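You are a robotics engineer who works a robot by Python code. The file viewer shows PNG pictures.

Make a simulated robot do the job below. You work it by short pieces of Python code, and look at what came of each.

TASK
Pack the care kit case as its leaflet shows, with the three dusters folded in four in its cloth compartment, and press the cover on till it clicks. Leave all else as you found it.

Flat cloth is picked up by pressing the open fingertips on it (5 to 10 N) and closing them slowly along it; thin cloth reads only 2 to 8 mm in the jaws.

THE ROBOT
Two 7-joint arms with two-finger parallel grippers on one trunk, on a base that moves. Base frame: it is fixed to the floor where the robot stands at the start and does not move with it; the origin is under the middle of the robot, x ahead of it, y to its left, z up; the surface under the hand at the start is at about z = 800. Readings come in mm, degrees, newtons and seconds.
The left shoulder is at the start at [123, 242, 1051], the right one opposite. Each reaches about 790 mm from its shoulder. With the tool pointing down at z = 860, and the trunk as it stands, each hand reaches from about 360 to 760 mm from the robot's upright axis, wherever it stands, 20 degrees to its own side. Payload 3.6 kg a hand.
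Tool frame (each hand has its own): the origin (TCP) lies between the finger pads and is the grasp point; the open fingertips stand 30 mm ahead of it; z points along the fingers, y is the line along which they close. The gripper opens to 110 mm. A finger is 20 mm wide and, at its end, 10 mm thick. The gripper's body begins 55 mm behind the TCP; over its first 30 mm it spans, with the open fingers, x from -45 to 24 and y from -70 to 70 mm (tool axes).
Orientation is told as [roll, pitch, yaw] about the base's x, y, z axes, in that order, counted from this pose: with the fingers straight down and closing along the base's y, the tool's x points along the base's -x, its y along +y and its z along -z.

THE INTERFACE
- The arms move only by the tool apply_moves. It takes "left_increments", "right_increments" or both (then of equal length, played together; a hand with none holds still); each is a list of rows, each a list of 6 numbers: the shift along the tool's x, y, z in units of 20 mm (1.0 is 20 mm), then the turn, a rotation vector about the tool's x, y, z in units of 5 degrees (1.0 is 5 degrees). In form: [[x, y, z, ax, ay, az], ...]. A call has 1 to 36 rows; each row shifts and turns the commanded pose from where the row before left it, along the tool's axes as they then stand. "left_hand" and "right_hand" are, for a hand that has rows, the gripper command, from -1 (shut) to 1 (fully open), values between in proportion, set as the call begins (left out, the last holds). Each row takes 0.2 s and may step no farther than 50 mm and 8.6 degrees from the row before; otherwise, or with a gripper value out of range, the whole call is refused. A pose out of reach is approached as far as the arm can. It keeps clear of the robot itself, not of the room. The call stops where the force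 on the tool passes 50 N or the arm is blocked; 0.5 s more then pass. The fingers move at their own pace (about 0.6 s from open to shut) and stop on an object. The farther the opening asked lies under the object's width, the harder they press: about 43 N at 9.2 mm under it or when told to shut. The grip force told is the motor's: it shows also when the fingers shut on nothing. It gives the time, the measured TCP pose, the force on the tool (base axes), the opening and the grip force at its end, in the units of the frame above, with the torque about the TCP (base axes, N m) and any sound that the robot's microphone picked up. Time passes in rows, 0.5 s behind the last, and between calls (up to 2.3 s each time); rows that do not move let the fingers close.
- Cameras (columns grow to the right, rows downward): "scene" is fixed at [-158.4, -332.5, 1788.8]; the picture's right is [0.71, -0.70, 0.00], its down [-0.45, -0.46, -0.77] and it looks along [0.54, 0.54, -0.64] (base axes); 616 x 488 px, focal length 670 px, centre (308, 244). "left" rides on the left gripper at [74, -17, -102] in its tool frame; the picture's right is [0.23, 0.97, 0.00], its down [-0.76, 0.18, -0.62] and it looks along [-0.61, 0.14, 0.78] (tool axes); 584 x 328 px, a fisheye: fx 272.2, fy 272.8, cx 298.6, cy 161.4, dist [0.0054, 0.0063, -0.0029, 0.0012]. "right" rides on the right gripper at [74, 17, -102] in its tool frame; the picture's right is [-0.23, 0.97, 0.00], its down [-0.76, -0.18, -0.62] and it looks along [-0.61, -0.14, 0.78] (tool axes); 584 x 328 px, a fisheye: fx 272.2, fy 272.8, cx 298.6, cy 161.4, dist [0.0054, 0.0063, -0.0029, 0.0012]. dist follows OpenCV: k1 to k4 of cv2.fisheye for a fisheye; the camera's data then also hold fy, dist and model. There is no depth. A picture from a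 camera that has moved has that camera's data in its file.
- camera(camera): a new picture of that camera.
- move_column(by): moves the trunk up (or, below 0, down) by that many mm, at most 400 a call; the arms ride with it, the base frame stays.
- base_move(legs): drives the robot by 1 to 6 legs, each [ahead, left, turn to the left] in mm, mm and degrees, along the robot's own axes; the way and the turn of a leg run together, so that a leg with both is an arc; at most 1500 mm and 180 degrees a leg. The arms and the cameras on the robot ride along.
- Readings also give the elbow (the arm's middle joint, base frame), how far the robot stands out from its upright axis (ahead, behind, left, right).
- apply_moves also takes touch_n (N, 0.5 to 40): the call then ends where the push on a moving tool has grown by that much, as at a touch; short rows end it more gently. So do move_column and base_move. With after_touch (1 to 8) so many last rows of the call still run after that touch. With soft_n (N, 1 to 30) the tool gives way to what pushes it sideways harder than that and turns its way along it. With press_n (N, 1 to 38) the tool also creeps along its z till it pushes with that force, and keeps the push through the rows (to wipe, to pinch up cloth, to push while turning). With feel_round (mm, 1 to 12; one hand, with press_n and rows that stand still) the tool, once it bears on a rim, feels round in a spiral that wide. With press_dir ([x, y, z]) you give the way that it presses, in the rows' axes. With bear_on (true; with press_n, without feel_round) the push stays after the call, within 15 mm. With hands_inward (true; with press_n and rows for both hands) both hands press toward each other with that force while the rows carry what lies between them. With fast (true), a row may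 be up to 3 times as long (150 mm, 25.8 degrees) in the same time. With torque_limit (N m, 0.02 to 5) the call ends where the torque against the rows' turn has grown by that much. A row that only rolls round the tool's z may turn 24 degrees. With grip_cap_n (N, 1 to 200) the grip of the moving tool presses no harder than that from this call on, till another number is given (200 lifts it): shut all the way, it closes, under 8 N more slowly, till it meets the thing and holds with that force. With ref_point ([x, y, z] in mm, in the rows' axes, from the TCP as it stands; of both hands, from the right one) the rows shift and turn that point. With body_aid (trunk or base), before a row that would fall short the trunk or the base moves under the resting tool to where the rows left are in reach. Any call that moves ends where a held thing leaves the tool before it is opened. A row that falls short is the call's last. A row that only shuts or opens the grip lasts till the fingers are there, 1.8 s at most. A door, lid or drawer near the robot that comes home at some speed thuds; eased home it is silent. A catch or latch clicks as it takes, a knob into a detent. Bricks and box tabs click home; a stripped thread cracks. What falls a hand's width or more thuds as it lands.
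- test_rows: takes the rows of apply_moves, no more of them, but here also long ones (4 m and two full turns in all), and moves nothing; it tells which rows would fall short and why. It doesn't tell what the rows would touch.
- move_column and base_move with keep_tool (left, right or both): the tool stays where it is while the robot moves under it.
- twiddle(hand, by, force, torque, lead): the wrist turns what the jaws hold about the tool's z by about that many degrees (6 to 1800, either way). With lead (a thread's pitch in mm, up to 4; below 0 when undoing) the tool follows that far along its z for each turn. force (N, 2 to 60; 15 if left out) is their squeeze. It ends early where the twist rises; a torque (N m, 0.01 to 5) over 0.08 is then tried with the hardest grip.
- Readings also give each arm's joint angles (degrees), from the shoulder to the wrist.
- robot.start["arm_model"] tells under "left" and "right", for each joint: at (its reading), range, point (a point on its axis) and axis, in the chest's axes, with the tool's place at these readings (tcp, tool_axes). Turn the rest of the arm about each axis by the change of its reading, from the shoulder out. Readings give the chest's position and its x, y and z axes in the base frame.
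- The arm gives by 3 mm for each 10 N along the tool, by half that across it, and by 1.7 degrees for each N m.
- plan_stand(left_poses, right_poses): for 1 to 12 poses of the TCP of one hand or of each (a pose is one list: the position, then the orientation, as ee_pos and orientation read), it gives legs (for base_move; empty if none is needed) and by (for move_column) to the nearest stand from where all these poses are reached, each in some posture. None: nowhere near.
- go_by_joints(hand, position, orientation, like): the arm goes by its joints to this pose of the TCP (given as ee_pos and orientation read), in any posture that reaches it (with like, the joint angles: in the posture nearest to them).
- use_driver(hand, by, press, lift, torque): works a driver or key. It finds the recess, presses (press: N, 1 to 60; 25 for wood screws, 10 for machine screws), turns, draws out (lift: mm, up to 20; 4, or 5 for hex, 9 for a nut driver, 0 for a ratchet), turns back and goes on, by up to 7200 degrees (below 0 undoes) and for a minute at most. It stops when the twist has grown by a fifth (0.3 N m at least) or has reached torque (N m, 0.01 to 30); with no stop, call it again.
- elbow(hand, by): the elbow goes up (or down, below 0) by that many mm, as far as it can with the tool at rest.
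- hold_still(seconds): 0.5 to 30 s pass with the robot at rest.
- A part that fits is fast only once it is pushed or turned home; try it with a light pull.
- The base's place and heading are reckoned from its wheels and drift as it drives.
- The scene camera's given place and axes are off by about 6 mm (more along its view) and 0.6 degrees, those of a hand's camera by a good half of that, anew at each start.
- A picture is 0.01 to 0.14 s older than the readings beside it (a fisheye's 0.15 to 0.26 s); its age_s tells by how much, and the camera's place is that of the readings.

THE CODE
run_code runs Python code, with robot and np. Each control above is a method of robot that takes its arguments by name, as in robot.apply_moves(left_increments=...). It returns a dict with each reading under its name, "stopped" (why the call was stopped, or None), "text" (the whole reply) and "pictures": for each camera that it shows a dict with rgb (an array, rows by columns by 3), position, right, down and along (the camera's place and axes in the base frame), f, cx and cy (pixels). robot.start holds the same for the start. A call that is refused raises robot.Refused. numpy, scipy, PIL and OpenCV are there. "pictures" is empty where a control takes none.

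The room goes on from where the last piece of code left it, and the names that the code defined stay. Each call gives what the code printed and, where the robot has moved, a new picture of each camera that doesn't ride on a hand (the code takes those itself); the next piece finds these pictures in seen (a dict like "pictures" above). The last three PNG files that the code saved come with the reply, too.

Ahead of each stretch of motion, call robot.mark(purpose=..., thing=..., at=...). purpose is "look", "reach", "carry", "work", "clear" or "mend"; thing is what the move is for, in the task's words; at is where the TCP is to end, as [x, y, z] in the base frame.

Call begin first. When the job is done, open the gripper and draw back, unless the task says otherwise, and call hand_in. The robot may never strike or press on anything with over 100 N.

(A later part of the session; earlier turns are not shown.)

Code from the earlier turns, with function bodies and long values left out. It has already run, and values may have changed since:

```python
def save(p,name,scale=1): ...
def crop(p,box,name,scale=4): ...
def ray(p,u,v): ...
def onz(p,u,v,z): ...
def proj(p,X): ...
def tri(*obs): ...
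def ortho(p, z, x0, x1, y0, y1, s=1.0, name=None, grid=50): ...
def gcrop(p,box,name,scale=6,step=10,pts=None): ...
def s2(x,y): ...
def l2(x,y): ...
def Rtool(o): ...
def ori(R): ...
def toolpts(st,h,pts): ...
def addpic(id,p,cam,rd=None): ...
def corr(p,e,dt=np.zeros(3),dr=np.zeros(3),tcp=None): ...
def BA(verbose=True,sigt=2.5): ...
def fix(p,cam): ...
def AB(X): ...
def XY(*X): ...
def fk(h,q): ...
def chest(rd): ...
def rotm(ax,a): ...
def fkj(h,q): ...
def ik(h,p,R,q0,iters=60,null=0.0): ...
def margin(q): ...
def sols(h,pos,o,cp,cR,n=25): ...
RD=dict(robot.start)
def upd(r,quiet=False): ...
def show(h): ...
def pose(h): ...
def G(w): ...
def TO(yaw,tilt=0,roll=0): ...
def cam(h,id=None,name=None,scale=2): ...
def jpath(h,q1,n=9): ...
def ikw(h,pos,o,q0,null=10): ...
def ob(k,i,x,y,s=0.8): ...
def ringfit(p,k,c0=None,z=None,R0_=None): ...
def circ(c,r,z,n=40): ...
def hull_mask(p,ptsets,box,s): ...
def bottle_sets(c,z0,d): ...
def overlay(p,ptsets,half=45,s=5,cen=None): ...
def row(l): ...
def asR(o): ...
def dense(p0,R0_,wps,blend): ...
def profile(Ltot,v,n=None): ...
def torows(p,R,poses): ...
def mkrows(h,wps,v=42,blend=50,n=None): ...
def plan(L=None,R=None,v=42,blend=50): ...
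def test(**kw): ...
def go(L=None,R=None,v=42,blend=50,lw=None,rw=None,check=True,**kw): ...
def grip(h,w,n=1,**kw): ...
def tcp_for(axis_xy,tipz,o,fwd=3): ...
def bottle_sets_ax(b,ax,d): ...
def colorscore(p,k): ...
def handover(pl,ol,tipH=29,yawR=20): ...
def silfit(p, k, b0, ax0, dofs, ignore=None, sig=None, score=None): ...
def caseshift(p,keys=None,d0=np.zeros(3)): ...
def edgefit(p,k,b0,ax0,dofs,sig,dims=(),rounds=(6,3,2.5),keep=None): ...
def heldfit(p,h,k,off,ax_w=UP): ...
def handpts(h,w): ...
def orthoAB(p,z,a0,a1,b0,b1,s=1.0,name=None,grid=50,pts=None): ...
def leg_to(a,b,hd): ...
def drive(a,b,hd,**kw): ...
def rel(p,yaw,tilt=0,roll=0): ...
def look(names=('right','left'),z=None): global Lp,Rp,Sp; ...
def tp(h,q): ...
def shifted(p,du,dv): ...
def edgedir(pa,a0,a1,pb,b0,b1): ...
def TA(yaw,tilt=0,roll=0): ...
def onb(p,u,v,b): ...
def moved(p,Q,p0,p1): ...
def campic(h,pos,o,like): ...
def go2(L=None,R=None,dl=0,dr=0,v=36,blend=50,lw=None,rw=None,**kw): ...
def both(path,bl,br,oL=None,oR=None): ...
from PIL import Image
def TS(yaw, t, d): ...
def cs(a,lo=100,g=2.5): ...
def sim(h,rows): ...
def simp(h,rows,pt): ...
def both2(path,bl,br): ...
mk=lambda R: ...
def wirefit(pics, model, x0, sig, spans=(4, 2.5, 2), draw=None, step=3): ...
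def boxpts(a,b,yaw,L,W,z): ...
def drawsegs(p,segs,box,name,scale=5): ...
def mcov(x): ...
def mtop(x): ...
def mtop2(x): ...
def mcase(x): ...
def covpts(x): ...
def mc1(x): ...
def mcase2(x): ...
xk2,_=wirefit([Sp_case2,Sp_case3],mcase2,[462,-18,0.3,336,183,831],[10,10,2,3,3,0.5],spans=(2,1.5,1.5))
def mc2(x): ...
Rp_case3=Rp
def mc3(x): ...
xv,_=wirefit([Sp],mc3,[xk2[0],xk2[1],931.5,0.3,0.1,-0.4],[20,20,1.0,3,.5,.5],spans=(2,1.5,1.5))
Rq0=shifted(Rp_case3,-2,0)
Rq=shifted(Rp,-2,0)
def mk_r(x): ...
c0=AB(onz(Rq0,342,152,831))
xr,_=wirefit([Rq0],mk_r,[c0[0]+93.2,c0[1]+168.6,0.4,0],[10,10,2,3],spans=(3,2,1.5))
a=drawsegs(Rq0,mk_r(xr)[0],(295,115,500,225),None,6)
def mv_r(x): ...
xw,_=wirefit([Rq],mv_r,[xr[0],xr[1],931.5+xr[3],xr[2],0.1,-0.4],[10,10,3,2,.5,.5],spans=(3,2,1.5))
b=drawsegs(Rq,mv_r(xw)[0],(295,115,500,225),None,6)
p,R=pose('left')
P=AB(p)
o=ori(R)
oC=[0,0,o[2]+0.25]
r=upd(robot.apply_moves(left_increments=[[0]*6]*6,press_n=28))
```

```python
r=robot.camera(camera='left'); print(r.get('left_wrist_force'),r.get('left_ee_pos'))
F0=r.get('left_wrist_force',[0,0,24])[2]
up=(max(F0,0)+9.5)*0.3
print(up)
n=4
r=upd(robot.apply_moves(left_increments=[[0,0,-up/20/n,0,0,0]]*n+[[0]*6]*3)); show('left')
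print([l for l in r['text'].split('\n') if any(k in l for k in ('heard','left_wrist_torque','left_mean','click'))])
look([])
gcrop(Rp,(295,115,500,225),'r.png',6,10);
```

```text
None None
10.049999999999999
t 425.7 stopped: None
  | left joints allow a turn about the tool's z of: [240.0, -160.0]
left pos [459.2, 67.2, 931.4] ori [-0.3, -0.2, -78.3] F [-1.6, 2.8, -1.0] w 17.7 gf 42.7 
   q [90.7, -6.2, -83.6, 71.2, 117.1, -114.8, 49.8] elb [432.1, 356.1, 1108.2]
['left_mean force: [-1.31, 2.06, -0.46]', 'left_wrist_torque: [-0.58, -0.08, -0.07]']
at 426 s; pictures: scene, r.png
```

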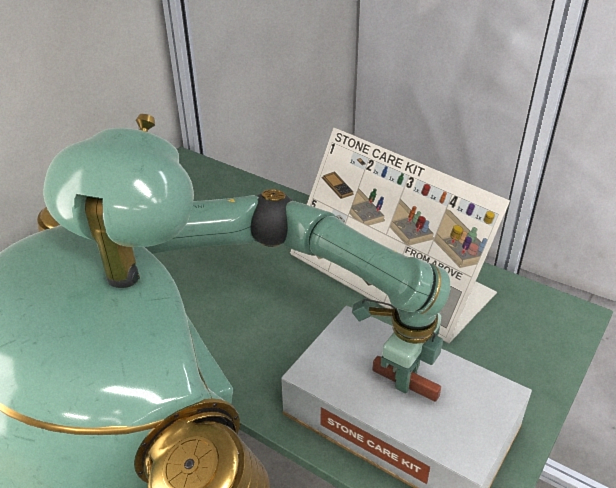

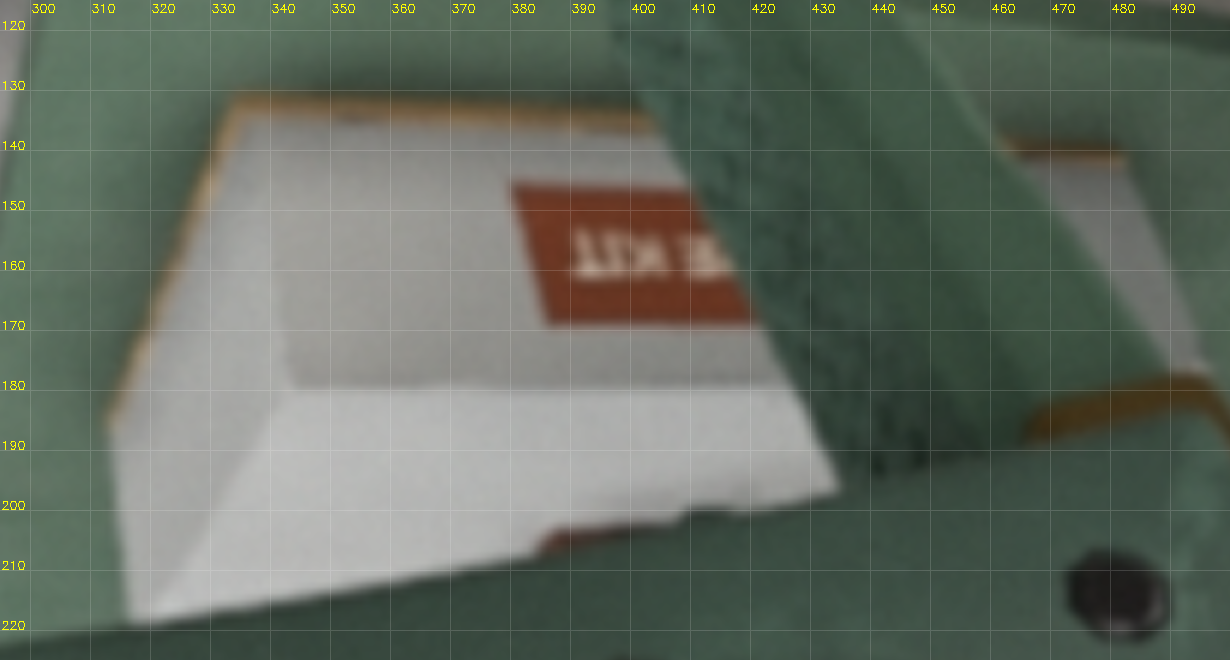

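```python
r=upd(robot.apply_moves(left_increments=[[0,0,-3.5/20/2,0,0,0]]*2+[[0]*6]*3)); show('left')
print([l for l in r['text'].split('\n') if any(k in l for k in ('heard','left_wrist_torque','left_mean','click'))])
look([])
gcrop(Rp,(295,115,500,225),'r.png',6,10);
```

```text
t 427.0 stopped: None
  | left joints allow a turn about the tool's z of: [240.0, -160.0]
left pos [459.5, 67.1, 931.5] ori [-0.4, -0.1, -78.4] F [-0.5, -0.6, -11.2] w 17.7 gf 42.8 
   q [90.8, -6.0, -83.6, 71.5, 117.2, -114.8, 49.9] elb [432.1, 356.1, 1108.2]
['left_mean force: [-0.78, 1.1, -8.38]', 'left_wrist_torque: [-0.2, 0.07, -0.03]']
at 427 s; pictures: scene, r.png
```

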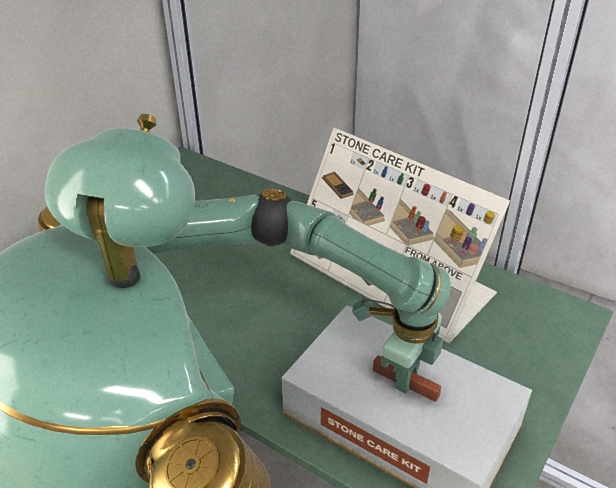

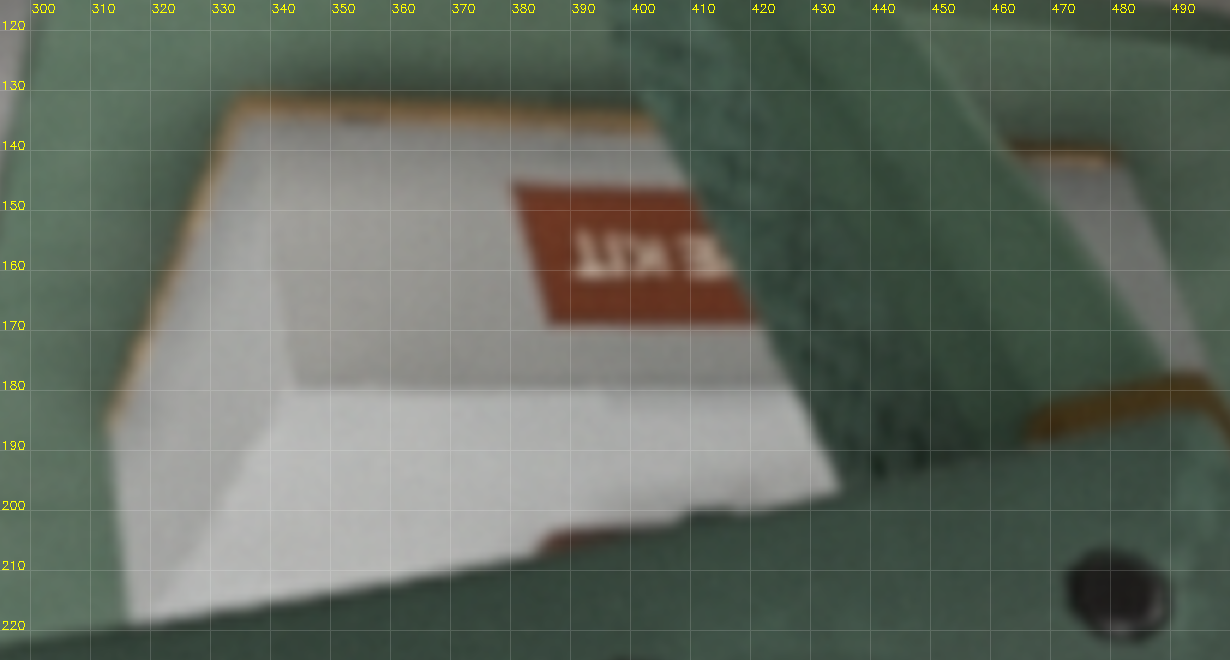

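```python
p,R=pose('left'); P=AB(p); o=ori(R)
robot.mark(purpose='clear',thing='cover',at=[float(x) for x in XY(P[0]-10,P[1]+190,1060)])
r=go2(L=[(XY(P[0],P[1],1010),o),(XY(P[0]-10,P[1]+190,1060),o)],dl=2,v=32,lw=60,blend=40)
print([l for l in r['text'].split('\n') if 'heard' in l])
look(['left','right'])
Image.fromarray(Sp['rgb']).resize((1232,976),Image.LANCZOS).save('scene.png')
xv,_=wirefit([Sp],mc3,[xk2[0],xk2[1],897,0.3,0,0],[20,20,1.0,3,.5,.5],spans=(2,1.5,1.5))
```

```text
t 431.1 stopped: None
  | left joints allow a turn about the tool's z of: [270.0, -160.0]
left pos [414.3, 251.2, 1062.3] ori [-0.1, 0.2, -78.2] F [-0.1, -0.5, -0.3] w 59.7 gf 0.0 
   q [110.5, 27.2, -82.1, 116.2, 145.1, -120.1, 66.9] elb [457.0, 533.9, 1209.9]
[]
x [459.7 -18.6 898.    0.1  -0.5   0.3] segs [(43, 0.83, 0.84), (8, 0.55, 0.55), (21, 0.02, 0.03), (68, -0.11, 0.26), (9, 0.37, 0.37), (25, -0.27, 0.27), (17, -0.1, 0.15)]
at 431 s; pictures: scene, left.png, right.png, scene.png
```

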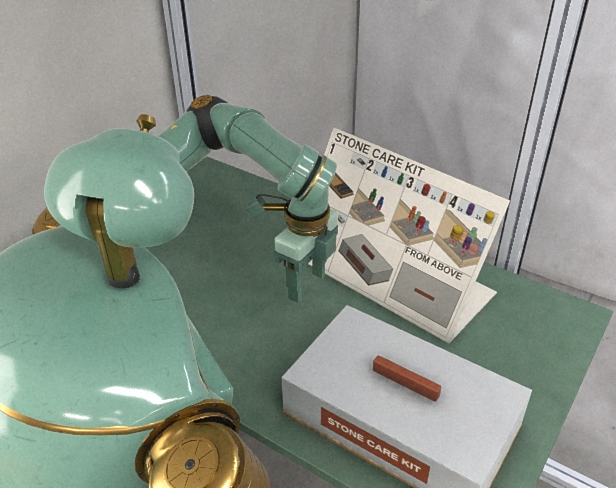

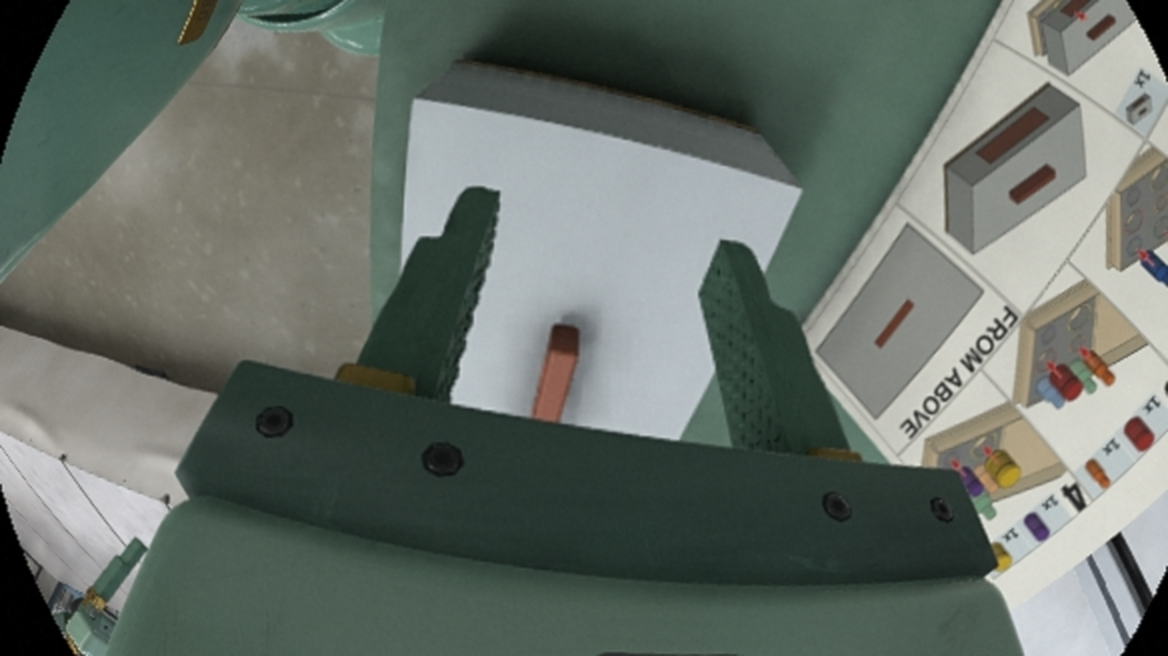

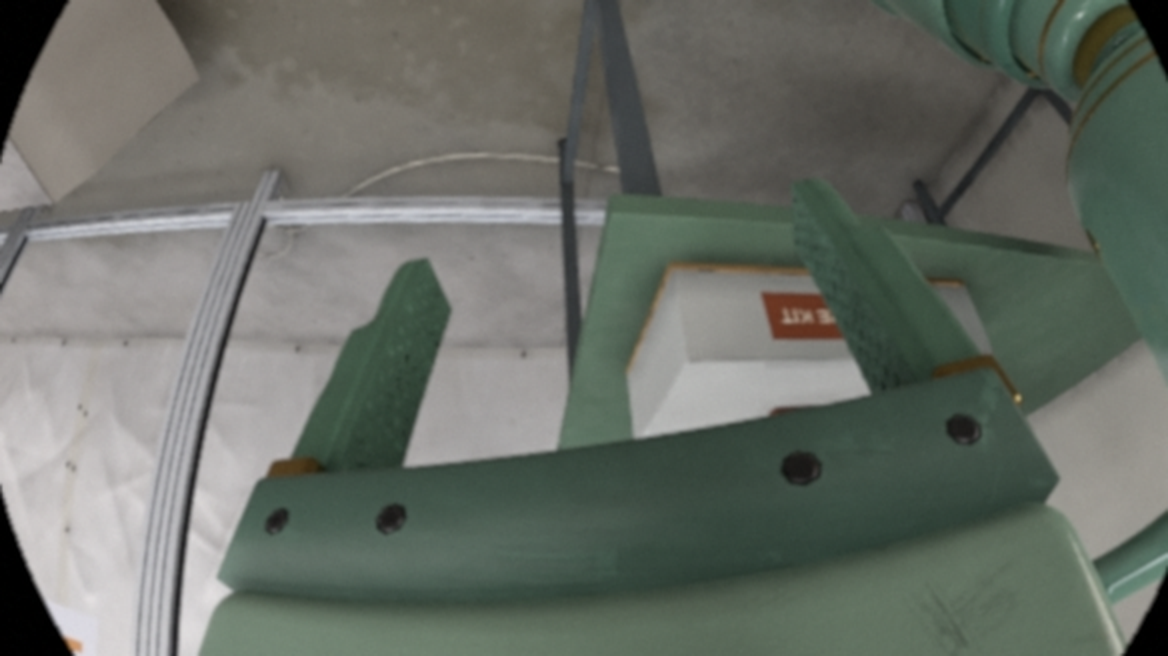

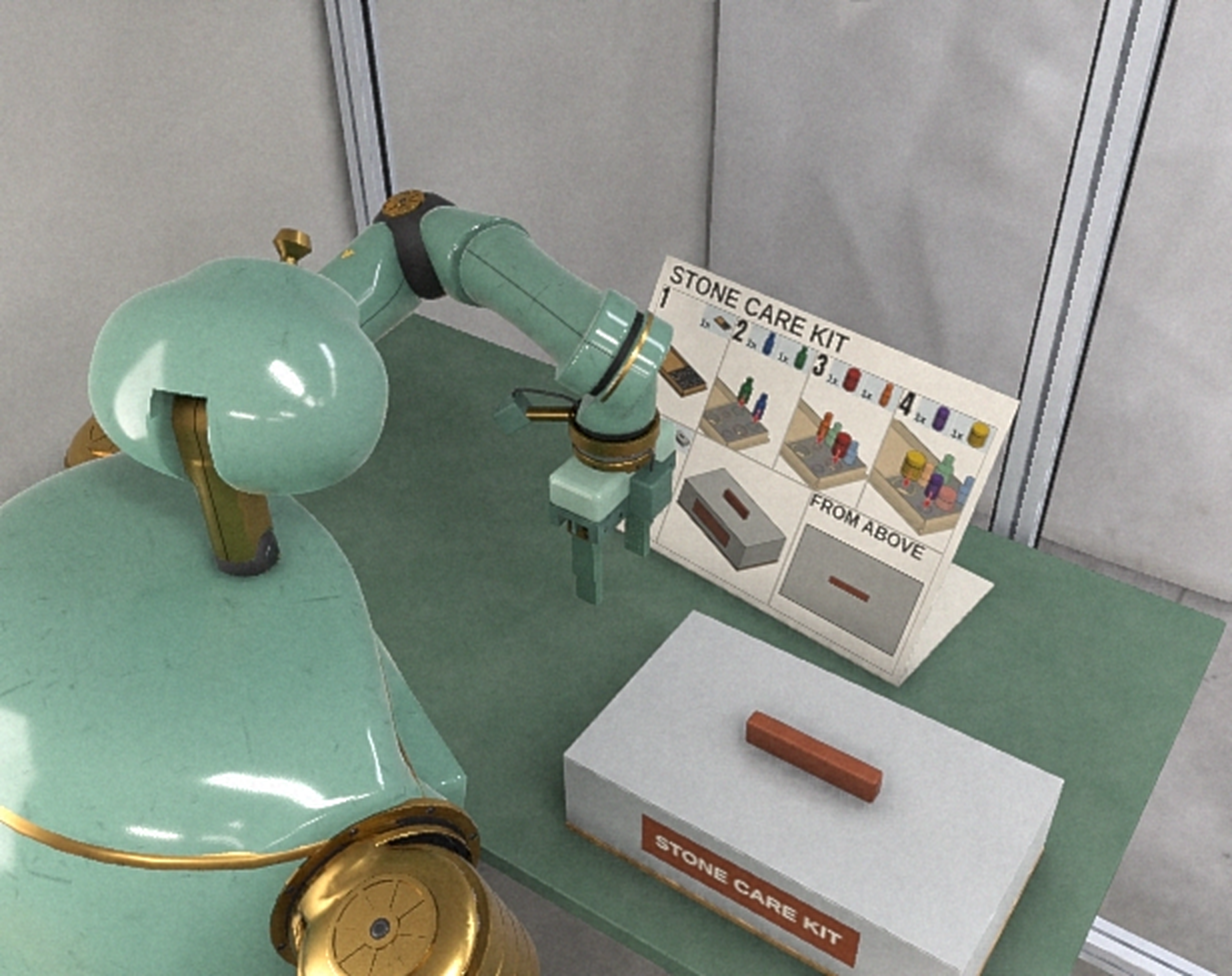

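```python
from PIL import Image
r = robot.camera(camera="scene")
p = r["pictures"]["scene"] if "pictures" in r else r
im = Image.fromarray(np.asarray(p["rgb"]).astype(np.uint8))
im = im.resize((im.width*2, im.height*2), Image.LANCZOS)
im.save("final_check.png")
print(r.get("text","")[:1500])
```

```text
taken
at 431 s; pictures: final_check.png
```

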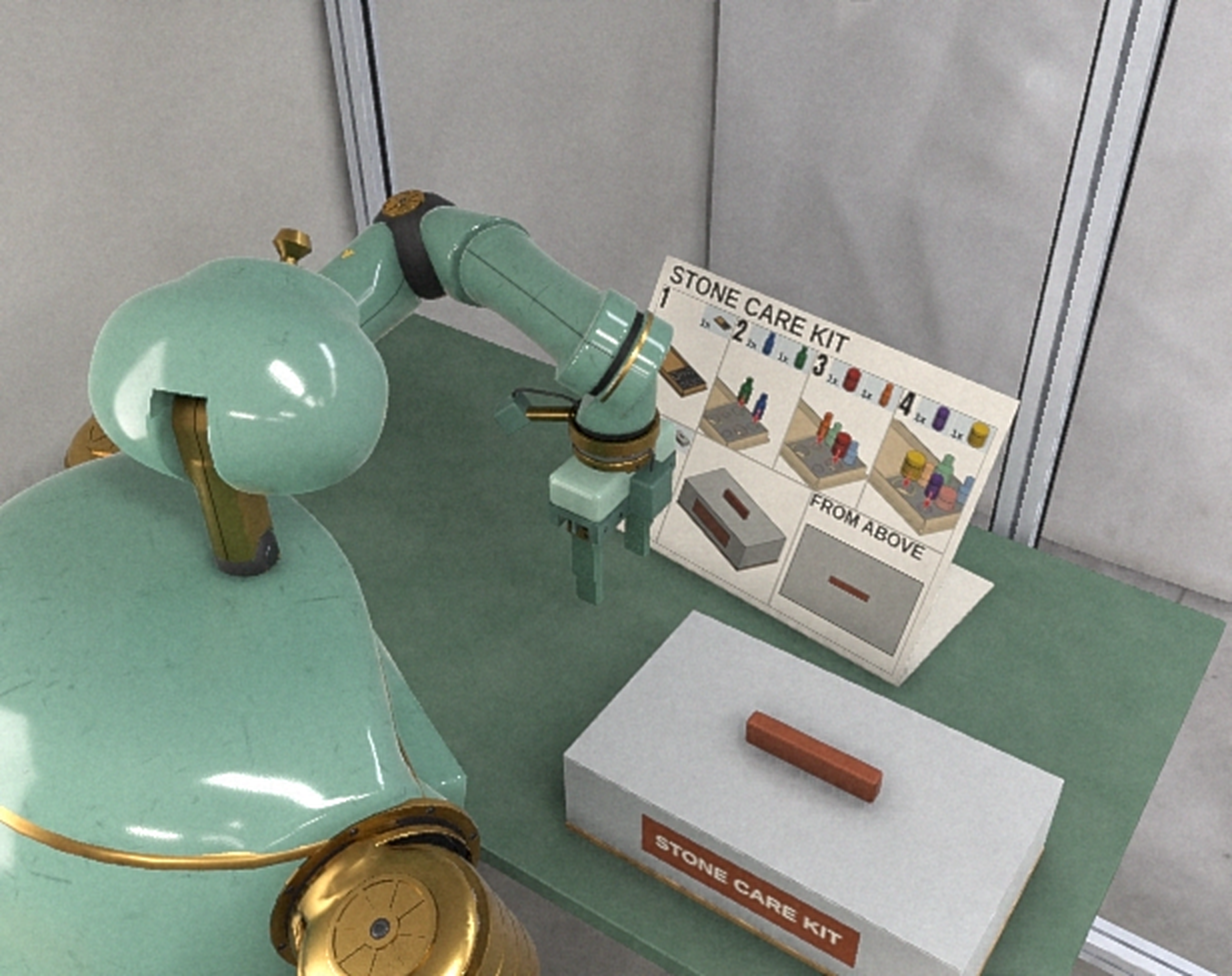

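Request:
hand_in()

```text
Handed in.
```

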